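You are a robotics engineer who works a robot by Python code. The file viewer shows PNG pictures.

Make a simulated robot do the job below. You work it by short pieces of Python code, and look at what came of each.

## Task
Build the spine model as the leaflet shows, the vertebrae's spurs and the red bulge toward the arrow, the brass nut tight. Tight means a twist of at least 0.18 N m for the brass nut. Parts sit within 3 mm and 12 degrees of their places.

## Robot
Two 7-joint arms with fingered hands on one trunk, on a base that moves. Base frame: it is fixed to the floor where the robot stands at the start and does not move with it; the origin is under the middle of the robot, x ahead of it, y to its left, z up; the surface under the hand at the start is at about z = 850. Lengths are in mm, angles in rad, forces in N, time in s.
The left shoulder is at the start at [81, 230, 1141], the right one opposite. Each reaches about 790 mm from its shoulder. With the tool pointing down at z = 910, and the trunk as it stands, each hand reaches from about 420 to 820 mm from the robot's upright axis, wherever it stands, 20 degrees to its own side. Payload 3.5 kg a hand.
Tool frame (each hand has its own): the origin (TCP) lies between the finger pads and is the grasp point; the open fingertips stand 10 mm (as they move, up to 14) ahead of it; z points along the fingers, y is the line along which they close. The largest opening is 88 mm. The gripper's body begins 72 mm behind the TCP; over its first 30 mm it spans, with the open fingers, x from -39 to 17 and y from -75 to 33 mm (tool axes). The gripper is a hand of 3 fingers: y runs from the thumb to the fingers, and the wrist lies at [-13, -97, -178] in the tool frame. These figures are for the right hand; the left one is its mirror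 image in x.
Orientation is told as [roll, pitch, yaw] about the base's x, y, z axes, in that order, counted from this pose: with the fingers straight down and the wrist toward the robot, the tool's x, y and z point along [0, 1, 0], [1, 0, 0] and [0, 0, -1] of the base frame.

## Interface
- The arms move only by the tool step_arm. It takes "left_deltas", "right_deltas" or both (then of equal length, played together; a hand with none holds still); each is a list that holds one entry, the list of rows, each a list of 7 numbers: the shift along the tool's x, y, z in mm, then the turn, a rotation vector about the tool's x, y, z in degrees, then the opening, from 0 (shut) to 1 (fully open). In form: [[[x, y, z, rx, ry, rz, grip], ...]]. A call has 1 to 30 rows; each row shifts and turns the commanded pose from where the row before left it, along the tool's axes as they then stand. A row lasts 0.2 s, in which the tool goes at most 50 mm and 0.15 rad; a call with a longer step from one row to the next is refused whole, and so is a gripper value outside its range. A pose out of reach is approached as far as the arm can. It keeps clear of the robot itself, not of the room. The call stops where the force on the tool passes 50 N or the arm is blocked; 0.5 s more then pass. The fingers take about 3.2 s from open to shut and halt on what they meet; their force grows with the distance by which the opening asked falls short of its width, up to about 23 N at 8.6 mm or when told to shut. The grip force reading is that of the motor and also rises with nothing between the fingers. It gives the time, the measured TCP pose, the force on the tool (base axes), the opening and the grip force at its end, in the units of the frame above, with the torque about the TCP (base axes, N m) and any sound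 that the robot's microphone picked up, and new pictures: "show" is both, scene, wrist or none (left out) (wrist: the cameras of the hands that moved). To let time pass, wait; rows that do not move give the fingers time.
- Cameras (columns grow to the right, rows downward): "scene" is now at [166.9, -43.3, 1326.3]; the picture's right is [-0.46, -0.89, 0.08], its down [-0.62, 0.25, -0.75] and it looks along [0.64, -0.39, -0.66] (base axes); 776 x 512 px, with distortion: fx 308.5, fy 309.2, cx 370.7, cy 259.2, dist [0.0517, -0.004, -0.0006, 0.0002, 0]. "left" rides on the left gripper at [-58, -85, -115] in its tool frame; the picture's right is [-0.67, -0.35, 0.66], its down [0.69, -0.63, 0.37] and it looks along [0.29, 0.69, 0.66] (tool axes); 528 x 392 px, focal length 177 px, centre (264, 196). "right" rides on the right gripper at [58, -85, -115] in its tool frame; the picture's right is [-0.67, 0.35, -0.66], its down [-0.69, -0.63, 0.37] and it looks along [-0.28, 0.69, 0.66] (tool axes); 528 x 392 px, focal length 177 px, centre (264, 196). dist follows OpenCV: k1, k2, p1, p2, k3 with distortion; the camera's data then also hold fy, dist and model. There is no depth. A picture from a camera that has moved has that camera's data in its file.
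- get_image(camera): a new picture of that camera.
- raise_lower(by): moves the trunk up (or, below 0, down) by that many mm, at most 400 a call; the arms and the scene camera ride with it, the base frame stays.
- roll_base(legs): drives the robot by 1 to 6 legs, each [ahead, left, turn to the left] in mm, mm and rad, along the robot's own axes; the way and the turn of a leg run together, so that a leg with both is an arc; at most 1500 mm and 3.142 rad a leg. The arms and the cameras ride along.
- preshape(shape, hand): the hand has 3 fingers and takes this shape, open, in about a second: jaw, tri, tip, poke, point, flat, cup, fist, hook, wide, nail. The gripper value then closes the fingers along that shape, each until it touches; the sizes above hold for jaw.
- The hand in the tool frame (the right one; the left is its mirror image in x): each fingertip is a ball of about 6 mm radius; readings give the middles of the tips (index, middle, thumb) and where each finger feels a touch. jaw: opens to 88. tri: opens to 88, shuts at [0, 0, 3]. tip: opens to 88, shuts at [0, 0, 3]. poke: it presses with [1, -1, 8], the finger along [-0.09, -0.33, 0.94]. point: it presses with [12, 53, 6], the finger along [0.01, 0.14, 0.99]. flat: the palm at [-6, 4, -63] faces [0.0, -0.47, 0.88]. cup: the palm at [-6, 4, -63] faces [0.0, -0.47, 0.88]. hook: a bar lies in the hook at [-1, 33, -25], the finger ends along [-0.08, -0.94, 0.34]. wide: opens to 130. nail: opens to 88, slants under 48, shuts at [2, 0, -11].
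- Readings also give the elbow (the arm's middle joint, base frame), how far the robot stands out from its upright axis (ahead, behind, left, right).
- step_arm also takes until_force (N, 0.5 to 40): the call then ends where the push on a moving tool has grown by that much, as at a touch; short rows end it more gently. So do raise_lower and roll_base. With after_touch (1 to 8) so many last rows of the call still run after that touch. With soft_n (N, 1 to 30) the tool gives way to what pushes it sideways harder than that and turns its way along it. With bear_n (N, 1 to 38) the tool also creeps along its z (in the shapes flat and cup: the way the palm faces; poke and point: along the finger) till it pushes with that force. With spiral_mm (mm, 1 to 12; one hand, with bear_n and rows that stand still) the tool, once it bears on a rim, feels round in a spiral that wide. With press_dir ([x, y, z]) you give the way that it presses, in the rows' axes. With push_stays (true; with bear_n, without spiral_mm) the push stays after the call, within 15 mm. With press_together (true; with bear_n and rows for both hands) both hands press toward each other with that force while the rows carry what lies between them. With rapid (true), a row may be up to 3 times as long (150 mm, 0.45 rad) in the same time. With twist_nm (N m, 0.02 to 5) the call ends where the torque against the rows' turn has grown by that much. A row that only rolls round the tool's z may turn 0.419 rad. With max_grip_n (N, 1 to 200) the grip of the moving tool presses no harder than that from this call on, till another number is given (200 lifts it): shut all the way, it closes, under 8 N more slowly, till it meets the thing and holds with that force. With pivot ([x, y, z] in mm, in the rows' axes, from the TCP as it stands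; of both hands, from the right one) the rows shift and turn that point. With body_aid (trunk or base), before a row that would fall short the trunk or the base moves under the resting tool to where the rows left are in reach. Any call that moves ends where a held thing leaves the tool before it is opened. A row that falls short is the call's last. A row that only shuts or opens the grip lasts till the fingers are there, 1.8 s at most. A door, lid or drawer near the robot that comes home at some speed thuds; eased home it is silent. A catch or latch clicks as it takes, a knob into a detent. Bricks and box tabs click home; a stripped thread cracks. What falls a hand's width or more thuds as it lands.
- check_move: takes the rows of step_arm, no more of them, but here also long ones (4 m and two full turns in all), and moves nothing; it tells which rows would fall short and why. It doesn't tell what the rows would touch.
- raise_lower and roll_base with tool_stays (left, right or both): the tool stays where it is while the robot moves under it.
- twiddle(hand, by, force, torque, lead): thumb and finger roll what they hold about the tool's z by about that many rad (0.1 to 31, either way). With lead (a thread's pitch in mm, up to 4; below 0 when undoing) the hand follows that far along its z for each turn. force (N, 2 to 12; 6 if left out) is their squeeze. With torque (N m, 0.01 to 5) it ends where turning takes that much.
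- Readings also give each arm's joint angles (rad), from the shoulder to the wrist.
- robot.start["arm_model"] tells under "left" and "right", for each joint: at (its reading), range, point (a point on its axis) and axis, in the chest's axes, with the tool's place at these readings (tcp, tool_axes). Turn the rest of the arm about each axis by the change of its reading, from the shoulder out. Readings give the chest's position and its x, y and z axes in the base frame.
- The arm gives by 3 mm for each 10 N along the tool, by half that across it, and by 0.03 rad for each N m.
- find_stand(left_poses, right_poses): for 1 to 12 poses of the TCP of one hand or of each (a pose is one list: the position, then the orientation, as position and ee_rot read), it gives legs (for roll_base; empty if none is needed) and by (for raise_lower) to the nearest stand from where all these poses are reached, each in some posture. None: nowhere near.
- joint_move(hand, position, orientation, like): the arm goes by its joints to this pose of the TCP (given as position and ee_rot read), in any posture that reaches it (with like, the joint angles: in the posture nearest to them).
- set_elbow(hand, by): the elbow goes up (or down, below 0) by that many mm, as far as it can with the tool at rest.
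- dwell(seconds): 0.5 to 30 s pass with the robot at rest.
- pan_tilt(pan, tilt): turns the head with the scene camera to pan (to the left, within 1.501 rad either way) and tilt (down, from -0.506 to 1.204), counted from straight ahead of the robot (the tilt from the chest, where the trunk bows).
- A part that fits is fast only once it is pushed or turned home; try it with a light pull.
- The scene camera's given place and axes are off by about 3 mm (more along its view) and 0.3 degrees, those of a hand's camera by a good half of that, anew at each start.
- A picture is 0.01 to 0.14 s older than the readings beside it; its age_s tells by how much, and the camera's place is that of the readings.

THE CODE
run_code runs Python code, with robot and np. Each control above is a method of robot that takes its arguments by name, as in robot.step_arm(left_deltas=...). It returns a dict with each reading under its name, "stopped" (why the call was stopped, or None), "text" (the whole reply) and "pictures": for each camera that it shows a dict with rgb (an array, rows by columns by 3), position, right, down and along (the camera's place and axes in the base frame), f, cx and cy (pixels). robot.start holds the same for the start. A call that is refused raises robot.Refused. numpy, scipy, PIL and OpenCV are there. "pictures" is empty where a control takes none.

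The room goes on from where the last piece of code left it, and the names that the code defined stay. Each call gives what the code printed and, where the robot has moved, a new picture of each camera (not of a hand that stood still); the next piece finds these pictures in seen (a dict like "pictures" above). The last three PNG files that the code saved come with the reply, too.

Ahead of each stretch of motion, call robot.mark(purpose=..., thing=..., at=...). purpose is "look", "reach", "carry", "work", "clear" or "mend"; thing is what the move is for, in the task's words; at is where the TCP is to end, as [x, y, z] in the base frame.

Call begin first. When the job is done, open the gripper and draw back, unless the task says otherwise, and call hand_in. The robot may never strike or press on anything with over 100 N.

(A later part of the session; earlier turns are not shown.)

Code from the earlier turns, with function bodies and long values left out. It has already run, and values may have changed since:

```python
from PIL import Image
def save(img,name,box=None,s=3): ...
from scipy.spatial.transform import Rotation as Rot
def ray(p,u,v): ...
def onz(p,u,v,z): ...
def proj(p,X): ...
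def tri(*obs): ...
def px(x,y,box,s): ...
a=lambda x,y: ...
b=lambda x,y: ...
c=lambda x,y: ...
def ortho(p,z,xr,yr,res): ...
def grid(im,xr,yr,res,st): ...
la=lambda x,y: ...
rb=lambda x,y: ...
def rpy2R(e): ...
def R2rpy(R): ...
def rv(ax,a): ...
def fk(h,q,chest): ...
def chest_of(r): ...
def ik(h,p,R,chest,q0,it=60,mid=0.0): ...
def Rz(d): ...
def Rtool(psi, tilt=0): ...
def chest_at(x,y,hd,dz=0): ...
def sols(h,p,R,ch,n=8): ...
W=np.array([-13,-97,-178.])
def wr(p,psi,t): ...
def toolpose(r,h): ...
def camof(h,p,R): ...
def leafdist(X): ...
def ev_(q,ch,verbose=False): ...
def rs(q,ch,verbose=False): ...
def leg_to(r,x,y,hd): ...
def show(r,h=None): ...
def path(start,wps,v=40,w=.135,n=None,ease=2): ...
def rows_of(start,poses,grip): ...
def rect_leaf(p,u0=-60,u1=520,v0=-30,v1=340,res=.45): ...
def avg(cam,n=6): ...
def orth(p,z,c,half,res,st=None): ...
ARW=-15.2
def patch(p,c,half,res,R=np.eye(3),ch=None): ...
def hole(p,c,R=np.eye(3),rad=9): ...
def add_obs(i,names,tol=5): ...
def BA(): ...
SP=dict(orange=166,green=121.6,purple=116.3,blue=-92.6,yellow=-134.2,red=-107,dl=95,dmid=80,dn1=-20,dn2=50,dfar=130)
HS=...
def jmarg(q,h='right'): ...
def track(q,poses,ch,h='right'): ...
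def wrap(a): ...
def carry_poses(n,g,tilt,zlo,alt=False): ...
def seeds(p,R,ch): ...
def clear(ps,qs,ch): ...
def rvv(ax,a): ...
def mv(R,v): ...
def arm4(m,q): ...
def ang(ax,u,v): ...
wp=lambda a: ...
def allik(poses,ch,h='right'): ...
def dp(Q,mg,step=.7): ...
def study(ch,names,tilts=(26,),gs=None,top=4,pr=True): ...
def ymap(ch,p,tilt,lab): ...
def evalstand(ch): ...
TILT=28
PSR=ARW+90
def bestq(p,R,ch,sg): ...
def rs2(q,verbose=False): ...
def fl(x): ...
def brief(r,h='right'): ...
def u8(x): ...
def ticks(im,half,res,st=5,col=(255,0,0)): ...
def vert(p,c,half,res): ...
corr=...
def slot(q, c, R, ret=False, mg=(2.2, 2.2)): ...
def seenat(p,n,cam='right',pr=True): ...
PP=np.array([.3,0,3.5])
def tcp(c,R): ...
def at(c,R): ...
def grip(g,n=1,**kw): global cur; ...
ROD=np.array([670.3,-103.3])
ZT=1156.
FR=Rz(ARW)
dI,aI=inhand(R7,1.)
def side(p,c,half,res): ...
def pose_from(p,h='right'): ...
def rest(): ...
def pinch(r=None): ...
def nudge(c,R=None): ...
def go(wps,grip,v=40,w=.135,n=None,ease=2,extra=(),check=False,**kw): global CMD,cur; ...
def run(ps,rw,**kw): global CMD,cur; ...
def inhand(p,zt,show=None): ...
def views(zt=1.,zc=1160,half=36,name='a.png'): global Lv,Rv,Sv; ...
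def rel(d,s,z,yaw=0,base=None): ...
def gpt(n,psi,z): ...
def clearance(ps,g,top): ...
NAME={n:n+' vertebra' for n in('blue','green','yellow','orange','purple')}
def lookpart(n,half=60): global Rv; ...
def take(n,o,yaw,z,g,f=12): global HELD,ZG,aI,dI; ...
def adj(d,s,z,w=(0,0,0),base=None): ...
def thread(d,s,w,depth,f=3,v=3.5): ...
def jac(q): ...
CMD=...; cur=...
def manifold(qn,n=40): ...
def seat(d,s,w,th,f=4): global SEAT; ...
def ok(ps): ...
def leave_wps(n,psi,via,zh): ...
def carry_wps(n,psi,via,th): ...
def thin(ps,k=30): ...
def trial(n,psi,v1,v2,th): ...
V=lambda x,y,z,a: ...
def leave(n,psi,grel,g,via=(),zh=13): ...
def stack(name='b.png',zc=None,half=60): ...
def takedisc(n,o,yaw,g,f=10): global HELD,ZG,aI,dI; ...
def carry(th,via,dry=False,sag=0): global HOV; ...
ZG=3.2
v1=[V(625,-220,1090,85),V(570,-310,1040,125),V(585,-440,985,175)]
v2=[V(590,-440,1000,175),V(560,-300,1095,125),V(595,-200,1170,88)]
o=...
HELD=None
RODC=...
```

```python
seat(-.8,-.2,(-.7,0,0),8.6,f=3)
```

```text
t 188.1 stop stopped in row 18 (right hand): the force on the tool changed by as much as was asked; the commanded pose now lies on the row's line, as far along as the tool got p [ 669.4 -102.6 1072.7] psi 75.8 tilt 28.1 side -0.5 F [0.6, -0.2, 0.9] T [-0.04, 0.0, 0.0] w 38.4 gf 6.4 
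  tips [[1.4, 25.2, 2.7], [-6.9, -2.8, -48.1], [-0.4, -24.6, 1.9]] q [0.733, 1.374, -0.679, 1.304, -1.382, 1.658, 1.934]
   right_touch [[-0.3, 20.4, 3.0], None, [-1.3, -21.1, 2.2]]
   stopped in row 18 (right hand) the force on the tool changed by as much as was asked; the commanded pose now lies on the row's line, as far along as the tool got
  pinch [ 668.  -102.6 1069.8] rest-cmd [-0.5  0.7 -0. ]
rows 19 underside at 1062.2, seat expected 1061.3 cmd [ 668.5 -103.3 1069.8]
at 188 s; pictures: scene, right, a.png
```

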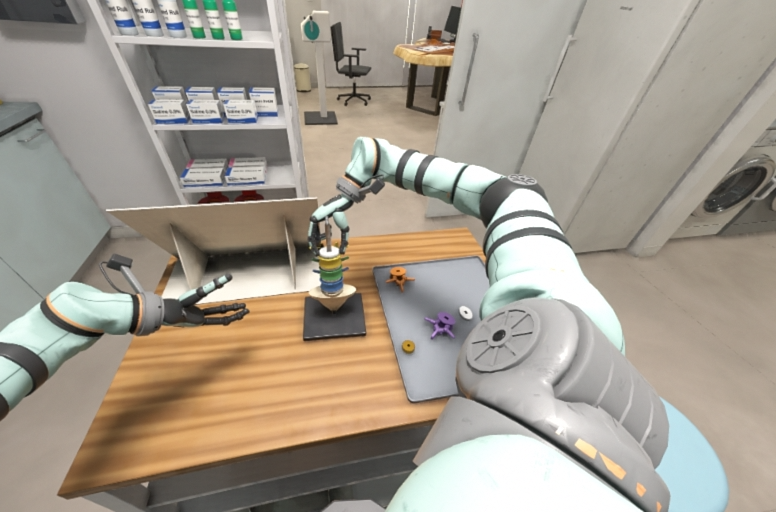

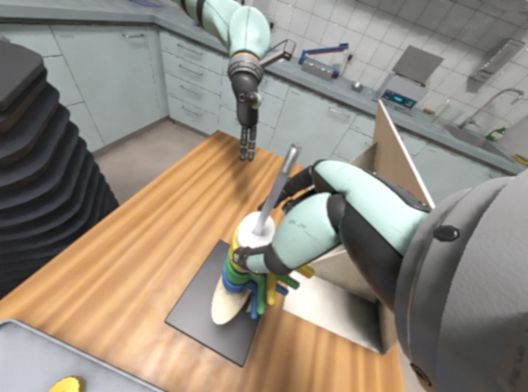

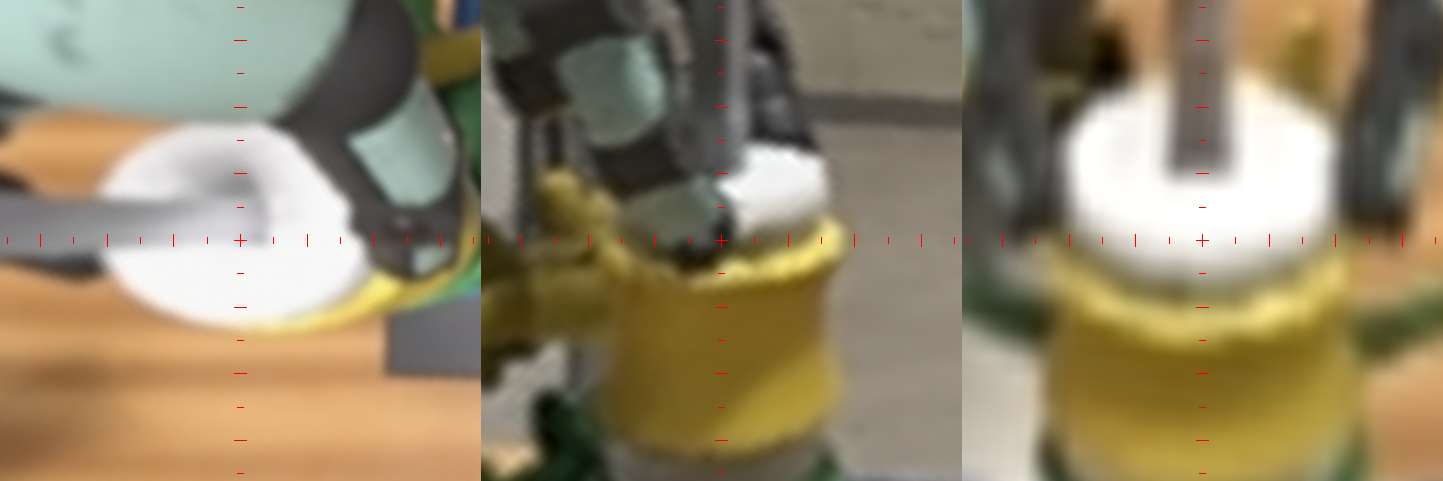

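```python
SEAT=1070.
Sx=corr('scene',avg('scene',4)); ims=[]
for h in ('right','left'):
    p,R=toolpose(cur,h); w_=p+R@(W*[1 if h=='right' else -1,1,1]); d=w_-Sx['position']; d/=np.linalg.norm(d); lf=np.cross([0,0,1],d); lf/=np.linalg.norm(lf); up_=np.cross(d,lf)
    ims.append(ticks(patch(Sx,w_,150,.5,np.stack([up_,lf,d],1))[0],150,.5,10))
Image.fromarray(np.hstack(ims)).save('a.png')
ch=chest_of(cur)
def stackpts(top):
    P_=[]
    for z in np.arange(985,top,34.3):
        for d,s in [(35,41),(35,-41),(28,-28),(28,28),(58,0),(45,0),(0,-25),(0,25),(-18,0),(-13,-18)]: P_.append([*(ROD+FR[:2,:2]@[d,s]),z])
    return np.array(P_+[[*(ROD+FR[:2,:2]@[0,-55]),950]]+[[*ROD,z] for z in (1090,1120,1156)])
for psi in (256.5,266.5,270.5,276.5):
    pz=at(gpt('orange',psi,876),Rtool(psi,TILT)); Q,mg,el=allik([pz],ch); C=pz[0]+HS[:,:3]@pz[1].T
    print(psi,np.linalg.norm(C[:,None]-stackpts(1062)[None],axis=2).min(1).round())
    for j in range(64):
        if Q[0,j,5]>0 and mg[0,j]>0 and j%3==0: print('   ',mg[0,j].round(2),Q[0,j].round(2),el[0,j].round())
```

```text
256.5 [211. 139. 151. 113.  84.  53. 103.]
    0.17 [ 1.38  1.15 -2.4   1.33 -2.22  1.13 -0.18] [ 528. -249. 1274.]
    0.46 [ 1.22  1.23 -2.1   1.34 -2.41  1.29 -0.3 ] [ 516. -279. 1258.]
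    0.29 [ 1.05  1.28 -1.8   1.35 -2.57  1.43 -0.42] [ 502. -301. 1239.]
    0.14 [ 0.86  1.29 -1.5   1.35 -2.73  1.55 -0.54] [ 488. -317. 1218.]
    0.16 [ 0.28  0.93 -0.3   1.32  2.7   1.97 -1.23] [ 418. -322. 1090.]
    0.46 [ 0.25  0.72  0.    1.32  2.4   1.99 -1.46] [ 399. -290. 1049.]
    0.73 [ 0.28  0.49  0.3   1.32  2.14  1.91 -1.66] [ 387. -240. 1017.]
    0.69 [ 0.38  0.28  0.6   1.33  1.93  1.74 -1.79] [ 385. -182. 1004.]
266.5 [217. 137. 160. 117.  98.  74.  93.]
    0.17 [ 1.38  1.21 -2.4   1.42 -2.41  1.06 -0.14] [ 522. -266. 1281.]
    0.31 [ 1.21  1.3  -2.1   1.43 -2.55  1.21 -0.29] [ 508. -295. 1264.]
    0.19 [ 1.02  1.34 -1.8   1.44 -2.67  1.33 -0.42] [ 493. -317. 1246.]
    0.07 [ 0.83  1.35 -1.5   1.44 -2.79  1.43 -0.54] [ 479. -333. 1226.]
    0.07 [ 0.2   0.98 -0.3   1.41  2.8   1.81 -1.23] [ 404. -343. 1097.]
    0.34 [ 0.17  0.76  0.    1.41  2.53  1.84 -1.48] [ 382. -311. 1050.]
    0.59 [ 0.2   0.51  0.3   1.41  2.27  1.77 -1.72] [ 368. -257. 1013.]
    0.68 [ 0.31  0.28  0.6   1.42  2.08  1.62 -1.89] [ 367. -193.  995.]
270.5 [219. 136. 163. 119. 104.  84.  90.]
    0.17 [ 1.37  1.23 -2.4   1.45 -2.48  1.03 -0.13] [ 519. -272. 1283.]
    0.26 [ 1.2   1.32 -2.1   1.46 -2.6   1.17 -0.28] [ 504. -302. 1267.]
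    0.15 [ 1.01  1.36 -1.8   1.47 -2.71  1.28 -0.42] [ 490. -323. 1249.]
    0.05 [ 0.81  1.37 -1.5   1.47 -2.82  1.38 -0.54] [ 475. -339. 1229.]
    0.03 [ 0.17  1.   -0.3   1.44  2.84  1.74 -1.23] [ 399. -351. 1100.]
    0.28 [ 0.13  0.78  0.    1.44  2.58  1.77 -1.49] [ 376. -319. 1052.]
    0.53 [ 0.17  0.52  0.3   1.44  2.34  1.72 -1.74] [ 362. -265. 1012.]
    0.68 [ 0.28  0.28  0.6   1.45  2.15  1.58 -1.94] [ 361. -198.  993.]
276.5 [222. 136. 168. 124. 112.  98.  87.]
    0.17 [ 1.37  1.27 -2.4   1.49 -2.59  0.99 -0.12] [ 514. -282. 1285.]
    0.18 [ 1.19  1.35 -2.1   1.5  -2.69  1.11 -0.28] [ 499. -311. 1270.]
    0.09 [ 0.99  1.4  -1.8   1.5  -2.77  1.2  -0.42] [ 484. -331. 1252.]
    0.01 [ 0.79  1.41 -1.5   1.5  -2.85  1.29 -0.54] [ 469. -347. 1233.]
    0.2 [ 0.09  0.8   0.    1.47  2.66  1.66 -1.5 ] [ 368. -332. 1056.]
    0.43 [ 0.13  0.54  0.3   1.48  2.43  1.63 -1.77] [ 352. -276. 1013.]
    0.61 [ 0.24  0.29  0.6   1.48  2.25  1.51 -2.  ] [ 352. -207.  990.]
at 188 s; pictures: a.png
```

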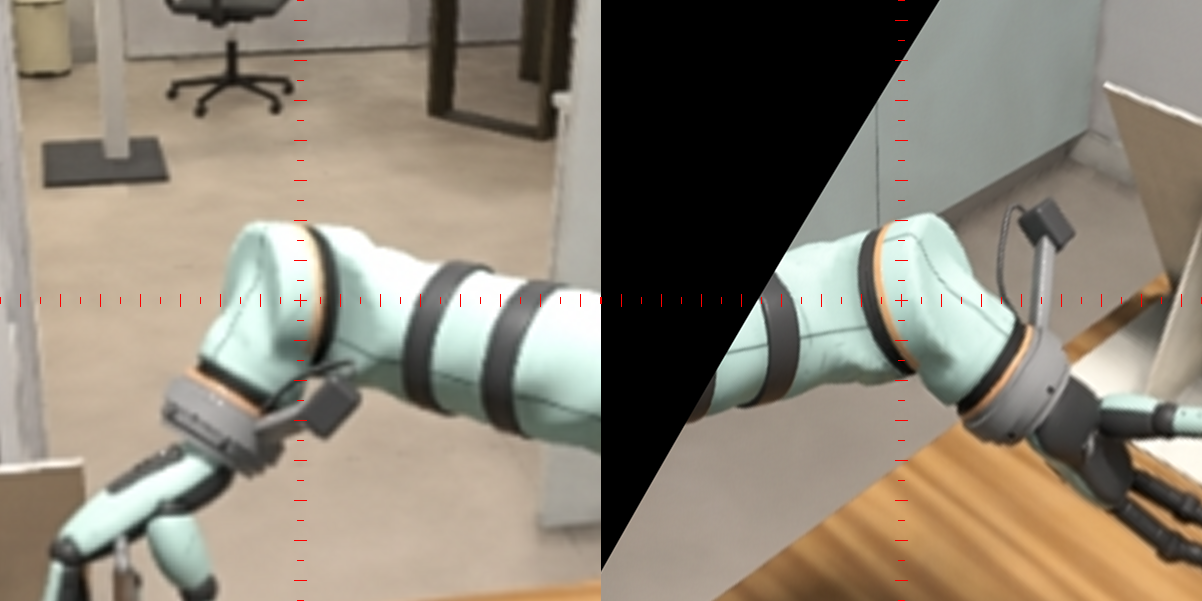

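```python
DO=1.5; SP['orange']=166.5
def VW(x,y,z,a): R=Rtool(a,TILT); return np.array([x,y,z],float)-R@W,R
v1=[VW(735,-300,1260,95),VW(690,-290,1210,150),VW(670,-270,1160,205),VW(660,-240,1110,250)]
v2=[VW(660,-245,1115,250),VW(672,-275,1190,205),VW(688,-290,1270,150),VW(705,-290,1345,100)]
trial('orange',265.5,v1,v2,25.5)
ps=path(CMD,leave_wps('orange',265.5,v1,13)); print(len(ps),ok(thin(ps)))
print([int(np.linalg.norm((p+R@W)-stackpts(1062),axis=1).min()) for p,R in ps])
print([int(np.linalg.norm((p+np.array([[0,36,3],[0,45,-35],[58,-85,-115]])@R.T)[:,None]-stackpts(1062)[None],axis=2).min()) for p,R in ps])
print([(p+R@PP).round().astype(int).tolist() for p,R in ps[::3]])
```

```text
orange 10 24 every row is in reach rod 18 leaflet 80
31 every row is in reach
[160, 182, 213, 234, 235, 232, 230, 227, 223, 218, 212, 205, 199, 192, 186, 183, 180, 178, 174, 167, 158, 149, 140, 131, 122, 114, 107, 88, 78, 71, 71]
[30, 39, 27, 39, 47, 64, 86, 109, 130, 149, 169, 188, 205, 219, 233, 244, 248, 244, 239, 231, 220, 208, 194, 181, 167, 154, 140, 112, 94, 95, 93]
[[674, -104, 1081], [675, -176, 1119], [619, -225, 1101], [579, -275, 1081], [558, -319, 1060], [569, -359, 1039], [601, -392, 1019], [639, -397, 997], [690, -381, 972], [736, -332, 947], [743, -316, 893]]
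at 188 s; pictures: scene
```

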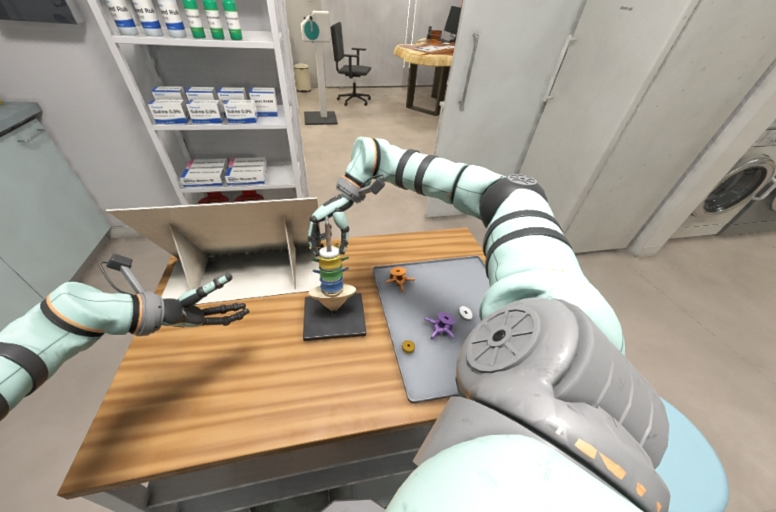

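```python
rw=rows_of(CMD,ps,[.56]*5+[.65]*(len(ps)-5))
robot.mark(purpose='clear',thing=HELD,at=fl(ps[3][0])); grip(.56)
robot.mark(purpose='reach',thing=NAME['orange'],at=fl(tcp(gpt('orange',265.5,876),ps[-1][1])))
run(ps[:27],rw[:27])
e_=np.degrees(Rot.from_matrix(rest()[1]@CMD[1].T).magnitude()); print(e_,ok(ps[27:]))
if not cur['stopped'] and e_<1.5 and jmarg(np.array(cur['right_joint angles'])).min()>.2:
    run(ps[27:],rw[27:]); o=lookpart('orange'); stack(zc=1020,half=110)
```

```text
t 189.4 stop None p [ 669.6 -103.1 1072.4] psi 75.8 tilt 28.1 side -0.5 F [0.0, -0.4, 0.6] T [0.01, 0.0, 0.0] w 47.4 gf 0.1 
  tips [[1.4, 31.2, 3.1], [-6.8, -3.3, -42.5], [-0.2, -31.3, 1.8]] q [0.733, 1.372, -0.679, 1.3, -1.382, 1.658, 1.93]
   left_mean force [0.07, 0.08, 0.19]
   right_mean force [0.04, 0.2, 0.49]
t 195.3 stop None p [ 718.9 -360.1  955.7] psi -108.5 tilt 28.0 side 0.1 F [-0.8, -0.3, -0.8] T [0.01, 0.02, -0.01] w 55.8 gf 0.1 
  tips [[0.1, 34.3, 2.6], [-6.6, -2.9, -40.0], [0.4, -35.4, 2.9]] q [0.834, 1.548, -1.377, 1.585, -2.717, 1.696, -0.623]
  pinch [ 718.5 -360.   952.7] rest-cmd [-2.4  1.2 -1.6]
0.31491689159945385 every row is in reach
at 195 s; pictures: scene, right
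```

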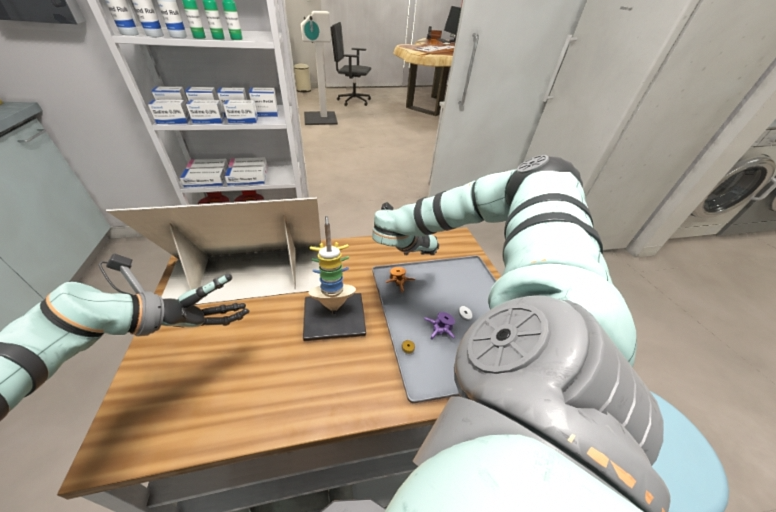

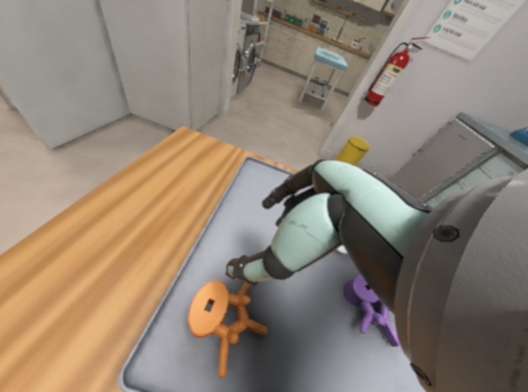

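```python
seenat(avg('right',4),'orange')
wps=leave_wps('orange',265.5,v1,13)[-2:]
go(wps,.65,v=18,w=.06,ease=1)
o=lookpart('orange'); stack(zc=1020,half=110)
```

```text
orange off [0.17 0.54 0.  ] yaw 165.8 [ 5.9 10. ] 5.2
t 198.0 stop None p [ 740.4 -315.1  893.9] psi -94.7 tilt 27.8 side 0.1 F [-0.2, -0.2, 0.3] T [0.01, 0.0, 0.03] w 55.8 gf 0.2 
  tips [[0.1, 34.3, 2.6], [-6.6, -2.9, -40.0], [0.4, -35.4, 2.9]] q [0.778, 1.386, -1.391, 1.492, -2.826, 1.513, -0.599]
  pinch [ 741.5 -315.1  891.6] rest-cmd [-1.3  0.4 -1.2]
orange off [0.6  0.35 0.  ] yaw 167.1 [5.8 9.7] 3.1
at 198 s; pictures: scene, right, a.png, b.png
```

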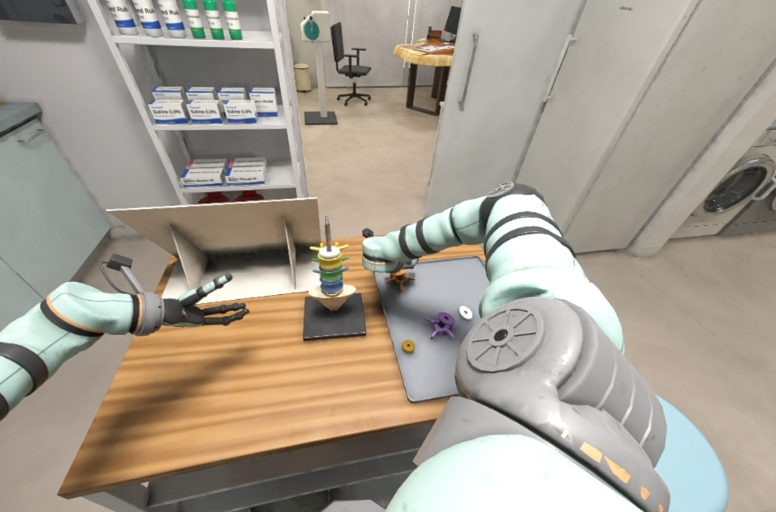

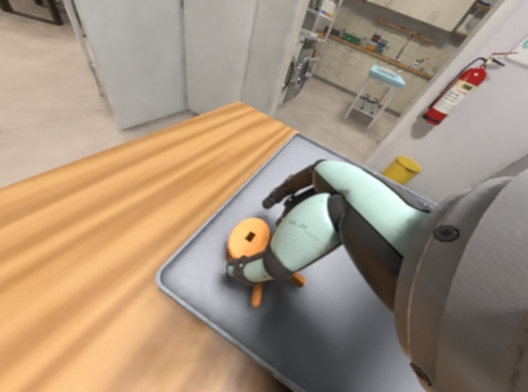

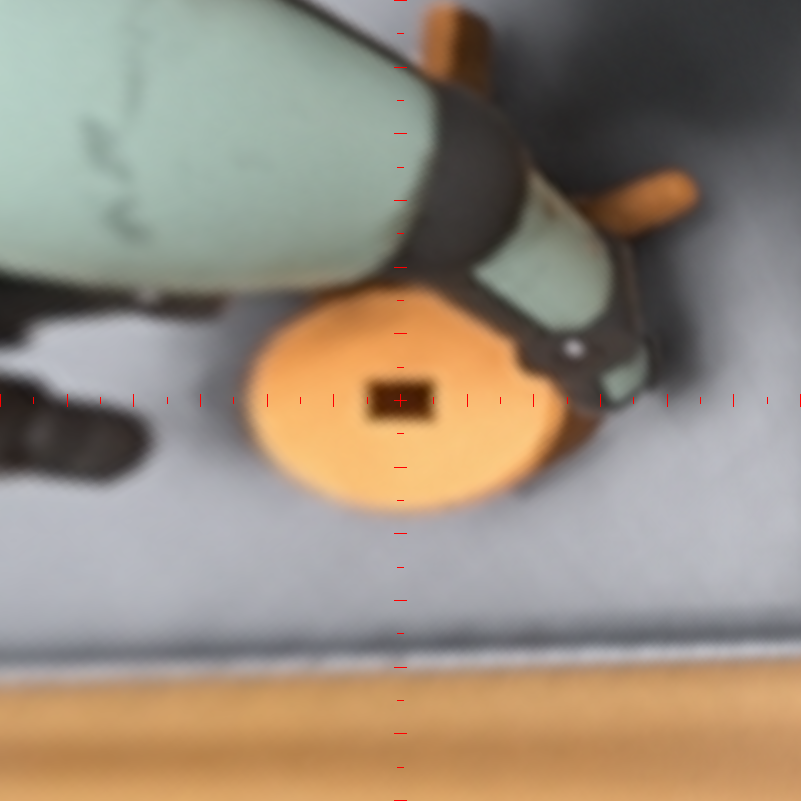

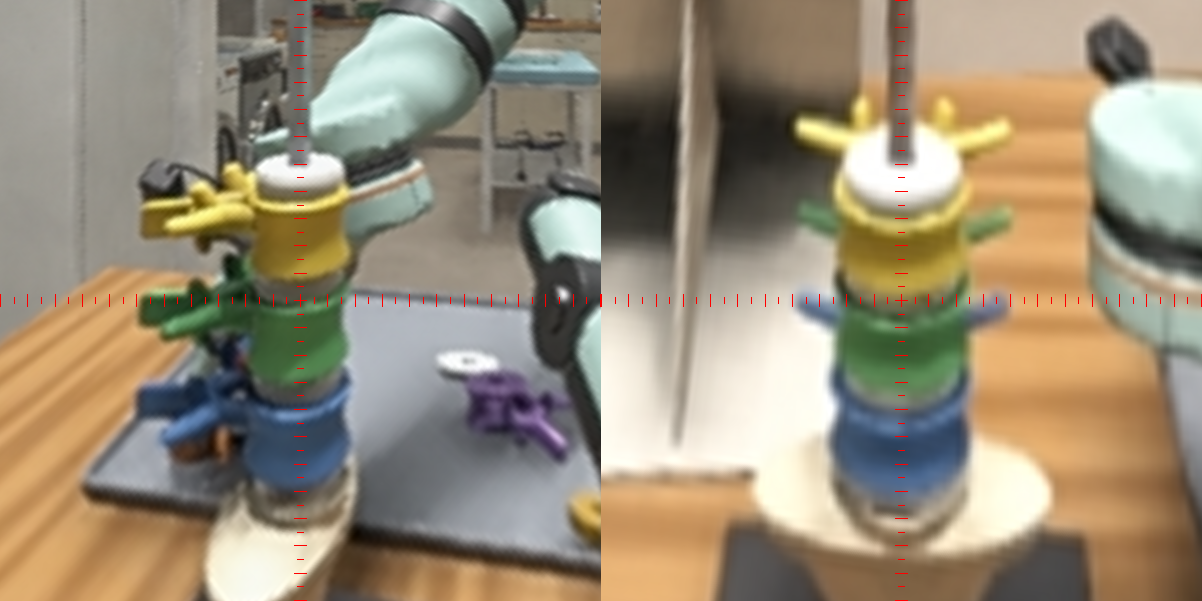

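```python
HELD=None
take('orange',o,171.3,875.8,.65)
```

```text
t 198.9 stop None p [ 741.6 -314.6  879.7] psi -98.4 tilt 28.3 side -0.2 F [-0.8, -0.5, -0.2] T [0.04, -0.01, 0.03] w 55.8 gf 0.0 
  tips [[0.1, 34.3, 2.6], [-6.6, -2.9, -40.0], [0.4, -35.4, 2.9]] q [0.813, 1.328, -1.45, 1.414, -2.787, 1.508, -0.545]
  pinch [ 742.3 -316.1  875.8] rest-cmd [-2.4 -0.4 -1.2]
t 200.4 stop None p [ 741.7 -314.6  879.7] psi -98.4 tilt 28.3 side -0.2 F [-0.5, -0.8, -0.3] T [0.01, 0.02, -0.01] w 39.5 gf 12.2 
  tips [[0.5, 24.8, 2.7], [-7.0, -2.6, -45.3], [0.3, -27.1, 2.1]] q [0.813, 1.328, -1.45, 1.414, -2.787, 1.508, -0.546]
   left_mean force [-0.34, 0.01, -0.04]
   right_mean force [-0.01, -0.05, 0.05]
   right_touch [[0.7, 22.8, 3.3], None, [0.8, -24.4, 1.9]]
top above pinch 4.0
in hand [ 1.28 -0.15  3.96] yaw -6.9 [5.9 9.7] 3.0
at 200 s; pictures: scene, right, a.png
```

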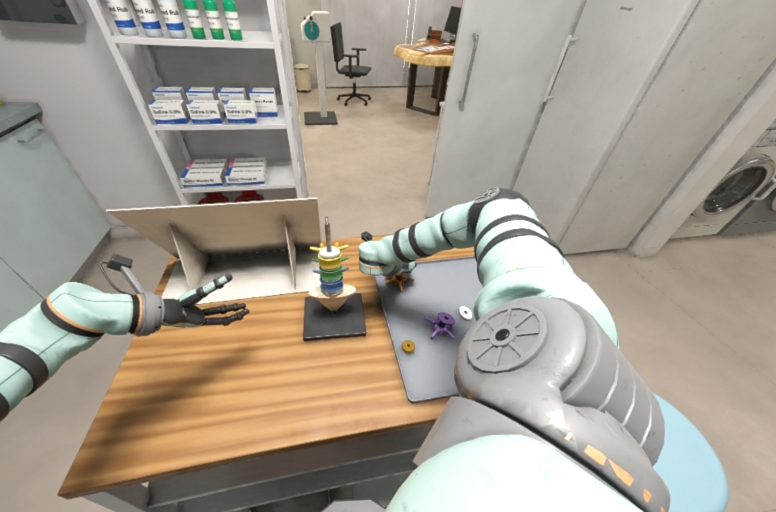

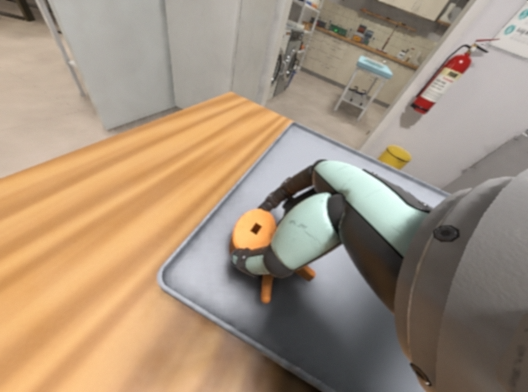

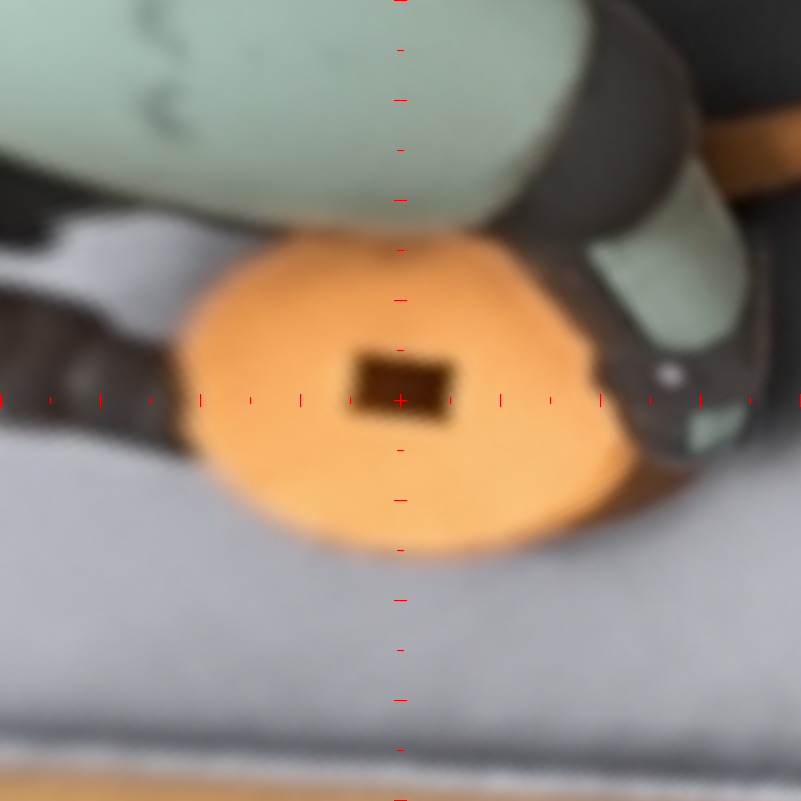

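```python
def carry(th,via,dry=False,sag=0,v=40,w=.135):
    global HOV
    Rr_=Rtool(PSR-aI,TILT-sag); hov=np.array([*RODC,ZT+7+th-ZG])-Rz(ARW-aI)@[dI[0],dI[1],0]; HOV=hov
    c0=CMD[0]+CMD[1]@PP
    wps=[at(c0+[0,0,45],CMD[1])]+list(via)+[at(hov+[-30,-45,18],Rr_),at(hov+[-2,-3,10],Rr_),at(hov,Rr_)]
    ps,rw=go(wps,0.,check=True,v=v,w=w); low=at([hov[0],hov[1],SEAT+th-ZG-4],Rr_); txt=ok(thin(ps,29)+[low])
    print(len(rw),txt,clearance(ps,.55,0),min(int(np.linalg.norm((p+R@W)-stackpts(SEAT),axis=1).min()) for p,R in ps))
    if dry or len(rw)>30 or not txt.startswith('every'): return
    robot.mark(purpose='carry',thing=HELD,at=fl(tcp([hov[0],hov[1],SEAT+th-ZG],Rr_))); run(ps,rw)
    views(ZG,zc=1156+th/2); inhand(Rv,ZG); print('slide:',ok([low]))
ZG=3.2; aI=-7.6
carry(25.5,v2,sag=3,v=45,w=.147)
```

```text
26 every row is in reach rod 37 leaflet 109 62
t 206.7 stop None p [ 672.4 -103.5 1188.9] psi 82.5 tilt 24.9 side 0.1 F [0.0, 0.8, -0.4] T [0.0, 0.02, 0.03] w 39.1 gf 12.3 
  tips [[0.5, 24.8, 2.7], [-6.0, -2.0, -50.0], [1.0, -27.0, 1.8]] q [1.107, 1.484, -0.892, 1.267, -1.365, 1.894, 1.826]
   right_touch [[-0.3, 20.6, 2.4], None, [2.1, -23.2, 1.8]]
  pinch [ 670.  -103.5 1185.8] rest-cmd [-0.6 -0.8  0.5]
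in hand [0.96 0.15 3.2 ] yaw -7.6 [5.8 9.5] 2.9
slide: every row is in reach
at 207 s; pictures: scene, right, a.png
```

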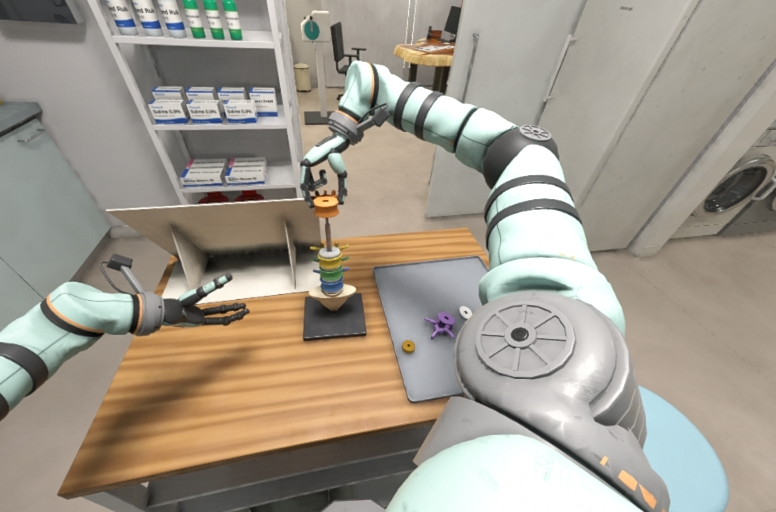

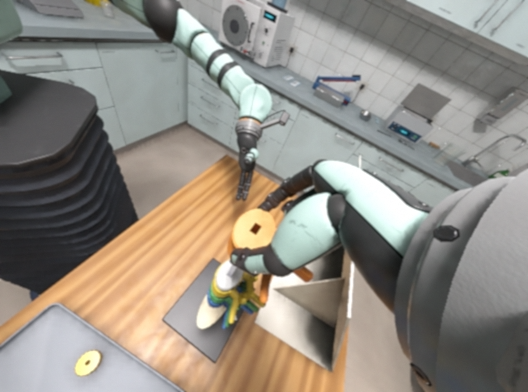

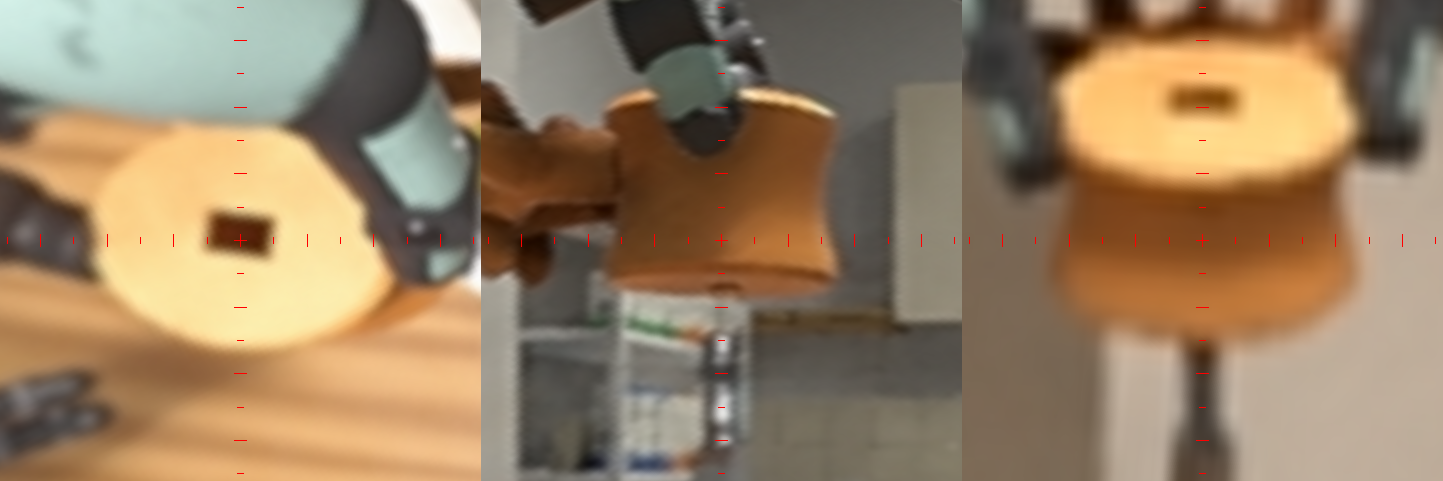

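```python
seat(.15,.2,(0,0,0),25.5)
```

```text
t 212.3 stop stopped in row 17 (right hand): the force on the tool changed by as much as was asked; the commanded pose now lies on the row's line, as far along as the tool got p [ 672.4 -102.7 1096.4] psi 82.5 tilt 24.9 side 0.1 F [0.4, -1.1, 1.1] T [-0.01, 0.0, 0.01] w 39.1 gf 12.3 
  tips [[0.5, 24.8, 2.7], [-6.0, -2.0, -50.0], [1.0, -27.0, 1.8]] q [0.92, 1.428, -0.894, 1.29, -1.3, 1.689, 1.794]
   right_touch [[0.3, 21.3, 3.4], None, [1.4, -22.5, 2.1]]
   stopped in row 17 (right hand) the force on the tool changed by as much as was asked; the commanded pose now lies on the row's line, as far along as the tool got
  pinch [ 669.2 -101.9 1093.9] rest-cmd [-1.7  1.1 -0. ]
rows 18 underside at 1071.6, seat expected 1070.0 cmd [ 670.8 -103.1 1093.9]
at 212 s; pictures: scene, right, a.png
```

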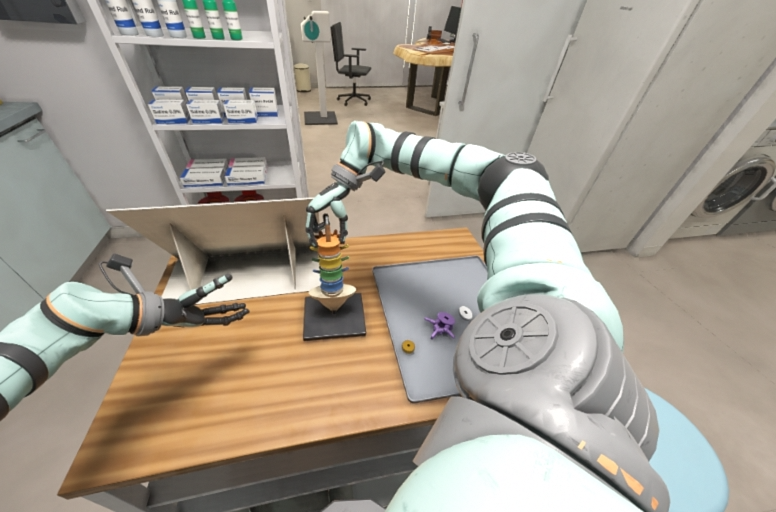

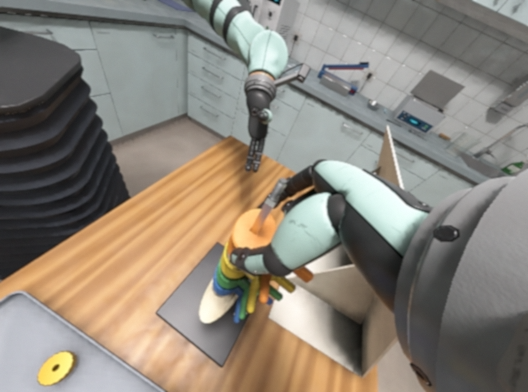

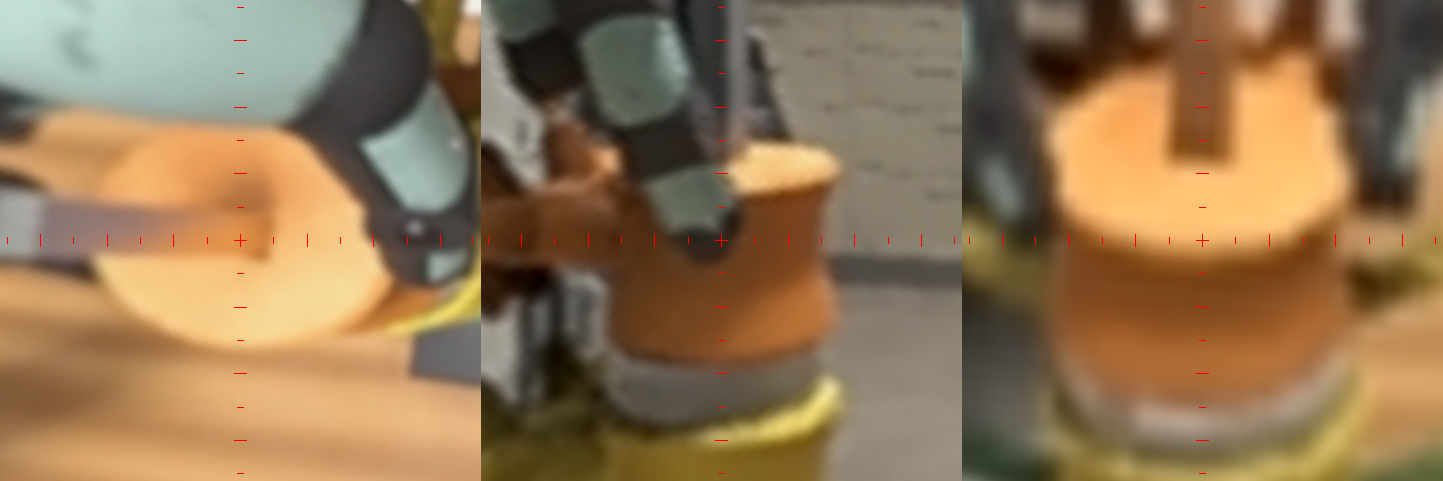

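```python
SEAT=1096.; DO=1.; SP['dn2']=49.5
v1=[V(620,-235,1110,90),V(510,-300,1005,118)]
v2=[V(530,-270,965,115),V(605,-205,1080,88)]
trial('dn2',139.5,v1,v2,8.6)
if leave('dn2',139.5,.60,.53,via=v1,zh=15):
    o=lookpart('dn2')
```

```text
dn2 7 17 every row is in reach rod 13 leaflet 85
16 every row is in reach rod 13 leaflet 88
t 213.8 stop None p [ 671.5 -102.2 1094.8] psi 82.5 tilt 24.9 side 0.1 F [-0.8, 0.6, 0.0] T [-0.01, 0.01, 0.02] w 52.2 gf 0.1 
  tips [[0.1, 32.0, 3.3], [-7.1, -3.8, -40.0], [0.4, -33.4, 1.4]] q [0.916, 1.429, -0.894, 1.292, -1.299, 1.688, 1.794]
   left_mean force [0.11, 0.0, -0.08]
   right_mean force [0.03, -0.02, 0.55]
t 217.6 stop None p [ 415.8 -340.9  879.7] psi 139.5 tilt 28.0 side 0.1 F [-0.3, -0.6, -0.2] T [-0.01, -0.01, 0.03] w 45.2 gf 0.1 
  tips [[0.1, 28.1, 3.4], [-6.6, -4.1, -39.3], [0.0, -29.9, 1.7]] q [0.314, 1.656, -1.237, 1.707, -1.471, 1.492, 0.731]
  pinch [ 413.8 -342.5  875.5] rest-cmd [-3.3  1.3 -2.4]
dn2 off [-0.57 -0.74  0.  ] yaw 49.4 [5.9 9.8] 5.6
at 218 s; pictures: scene, right, a.png
```

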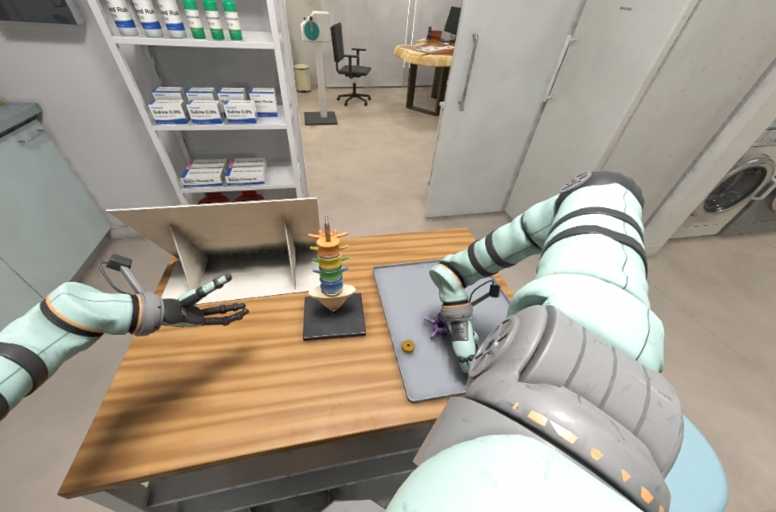

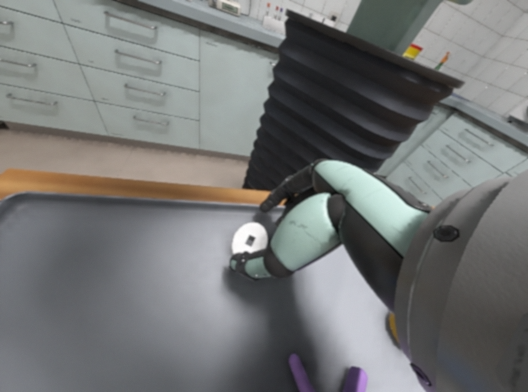

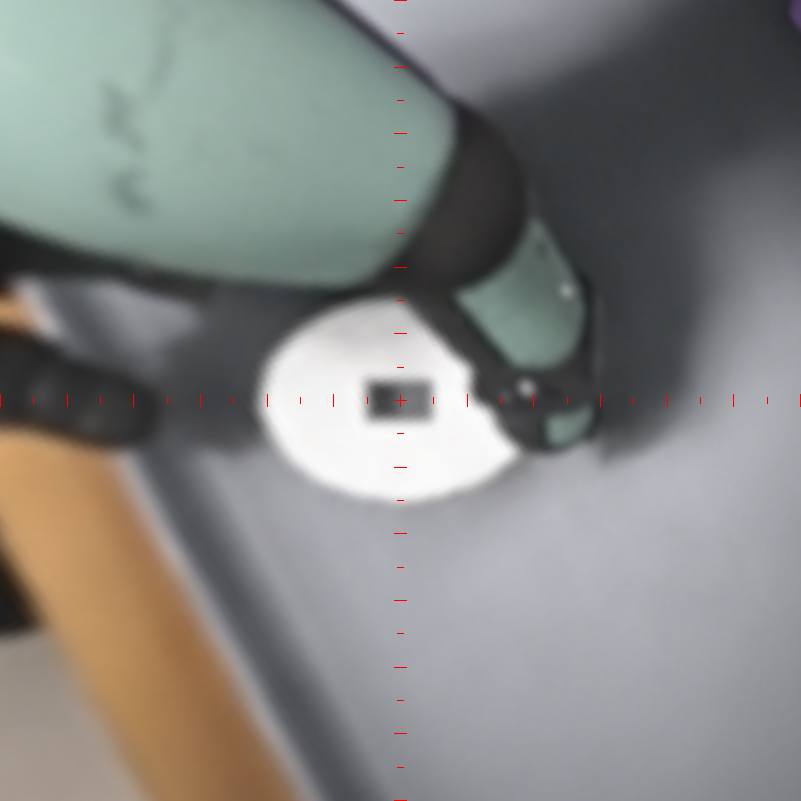

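```python
HELD=None
takedisc('dn2',o,49.4,.53)
if HELD=='white disc' and 33<cur['right_grip_width']<39 and abs(dI[0])<4.5 and abs(aI)<6:
    RODC=np.array([671.7,-103.1]); carry(8.6,v2)
```

```text
t 219.7 stop stopped in row 8 (right hand): the force on the tool changed by as much as was asked; the commanded pose now lies on the row's line, as far along as the tool got p [ 419.8 -341.9  864.3] psi 139.5 tilt 28.0 side 0.1 F [-0.3, 0.0, 1.0] T [0.0, -0.07, -0.01] w 45.3 gf 0.0 
  tips [[0.1, 28.1, 3.4], [-6.6, -4.1, -39.3], [0.0, -29.9, 1.7]] q [0.314, 1.609, -1.243, 1.651, -1.484, 1.494, 0.717]
   right_touch [None, None, [-4.8, -32.9, 9.4]]
   stopped in row 8 (right hand) the force on the tool changed by as much as was asked; the commanded pose now lies on the row's line, as far along as the tool got
  pinch [ 418.6 -345.2  862. ] rest-cmd [-1.3  0.7 -0. ]
t 220.8 stop None p [ 419.7 -341.9  864.3] psi 139.5 tilt 28.0 side 0.1 F [0.3, 0.7, 1.4] T [-0.04, -0.05, 0.0] w 38.3 gf 4.0 
  tips [[-0.3, 24.3, 3.4], [-7.3, -2.3, -44.0], [-0.2, -26.1, 2.4]] q [0.314, 1.609, -1.243, 1.651, -1.484, 1.494, 0.717]
   left_mean force [0.05, 0.01, -0.1]
   right_mean force [0.15, -0.02, 1.11]
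   right_touch [[0.6, 21.2, 2.9], None, [-1.0, -23.1, 4.6]]
in hand [ 0.41 -0.09  1.  ] yaw -2.2 [ 6. 10.] 7.0
16 every row is in reach rod 21 leaflet 134 172
t 224.5 stop None p [ 671.1 -104.2 1174.6] psi 77.2 tilt 28.0 side 0.3 F [-0.8, 1.2, 0.0] T [0.01, -0.02, 0.02] w 37.8 gf 4.3 
  tips [[-0.3, 24.3, 3.4], [-6.9, -1.9, -49.1], [0.0, -27.4, 1.3]] q [1.021, 1.491, -0.843, 1.285, -1.314, 1.815, 1.927]
   right_touch [[-1.6, 20.8, 2.8], None, [0.5, -22.3, 3.0]]
  pinch [ 669.6 -103.  1172.1] rest-cmd [-1.7 -0.1  1.5]
in hand [0.82 2.18 1.  ] yaw -2.1 [-5.6 -5.3] 14.3
slide: every row is in reach
at 225 s; pictures: scene, right, a.png
```

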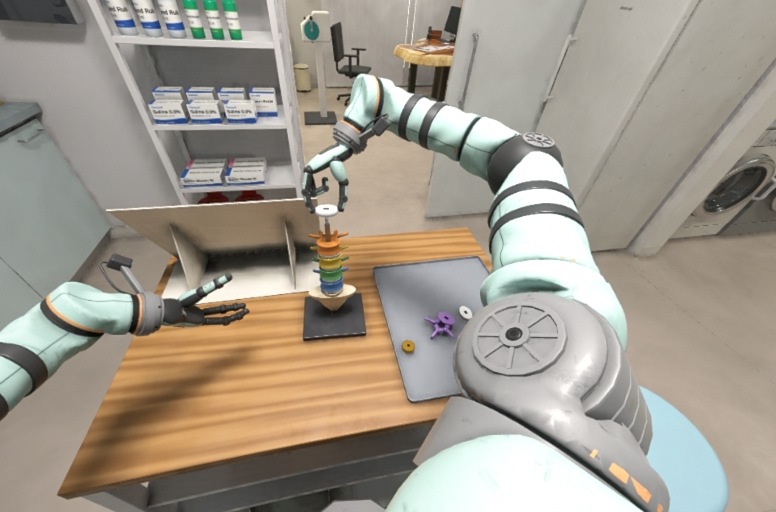

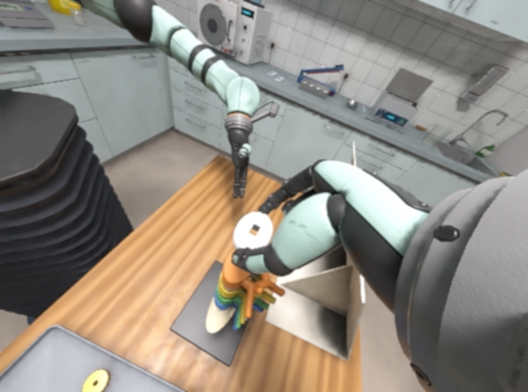

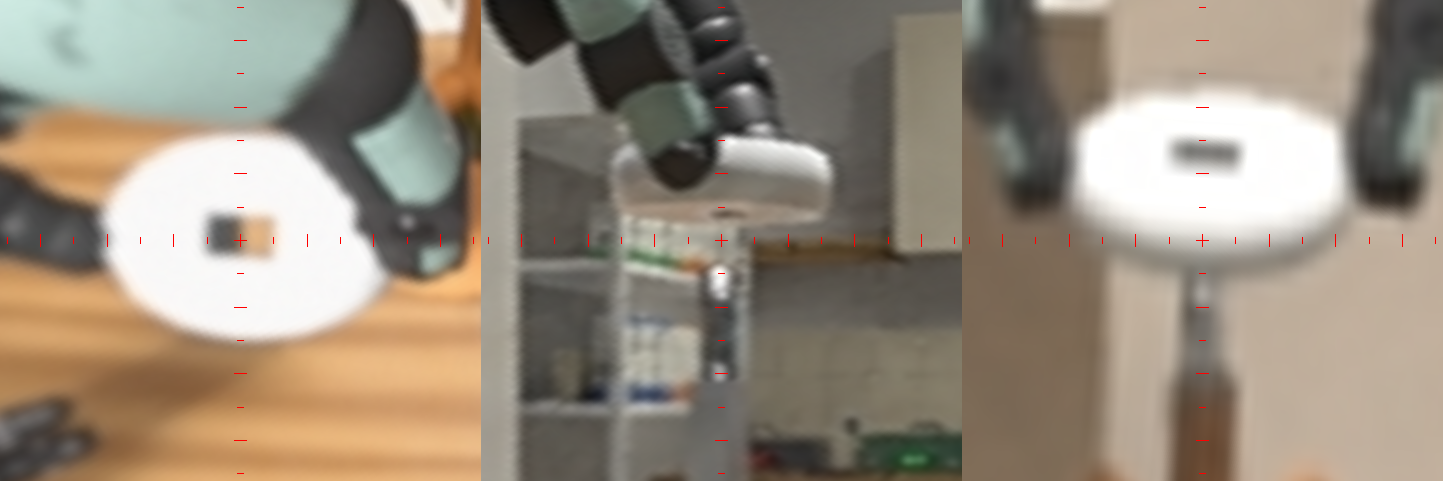

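```python
seat(.35,.6,(-.7,0,0),8.6,f=3)
```

```text
t 229.1 stop stopped in row 16 (right hand): the force on the tool changed by as much as was asked; the commanded pose now lies on the row's line, as far along as the tool got p [ 673.5 -103.2 1107.4] psi 76.8 tilt 28.2 side -0.2 F [-0.6, -0.4, 2.1] T [-0.06, 0.0, 0.0] w 36.2 gf 6.7 
  tips [[1.2, 23.3, 3.9], [-6.9, -1.9, -49.1], [0.5, -25.1, 3.1]] q [0.894, 1.445, -0.852, 1.293, -1.276, 1.674, 1.908]
   right_touch [[-0.3, 20.9, 2.7], None, [1.1, -22.0, 2.7]]
   stopped in row 16 (right hand) the force on the tool changed by as much as was asked; the commanded pose now lies on the row's line, as far along as the tool got
  pinch [ 670.1 -101.8 1104.5] rest-cmd [-1.8  0.8 -0. ]
rows 17 underside at 1096.9, seat expected 1096.0 cmd [ 671.9 -102.7 1104.5]
at 229 s; pictures: scene, right, a.png
```

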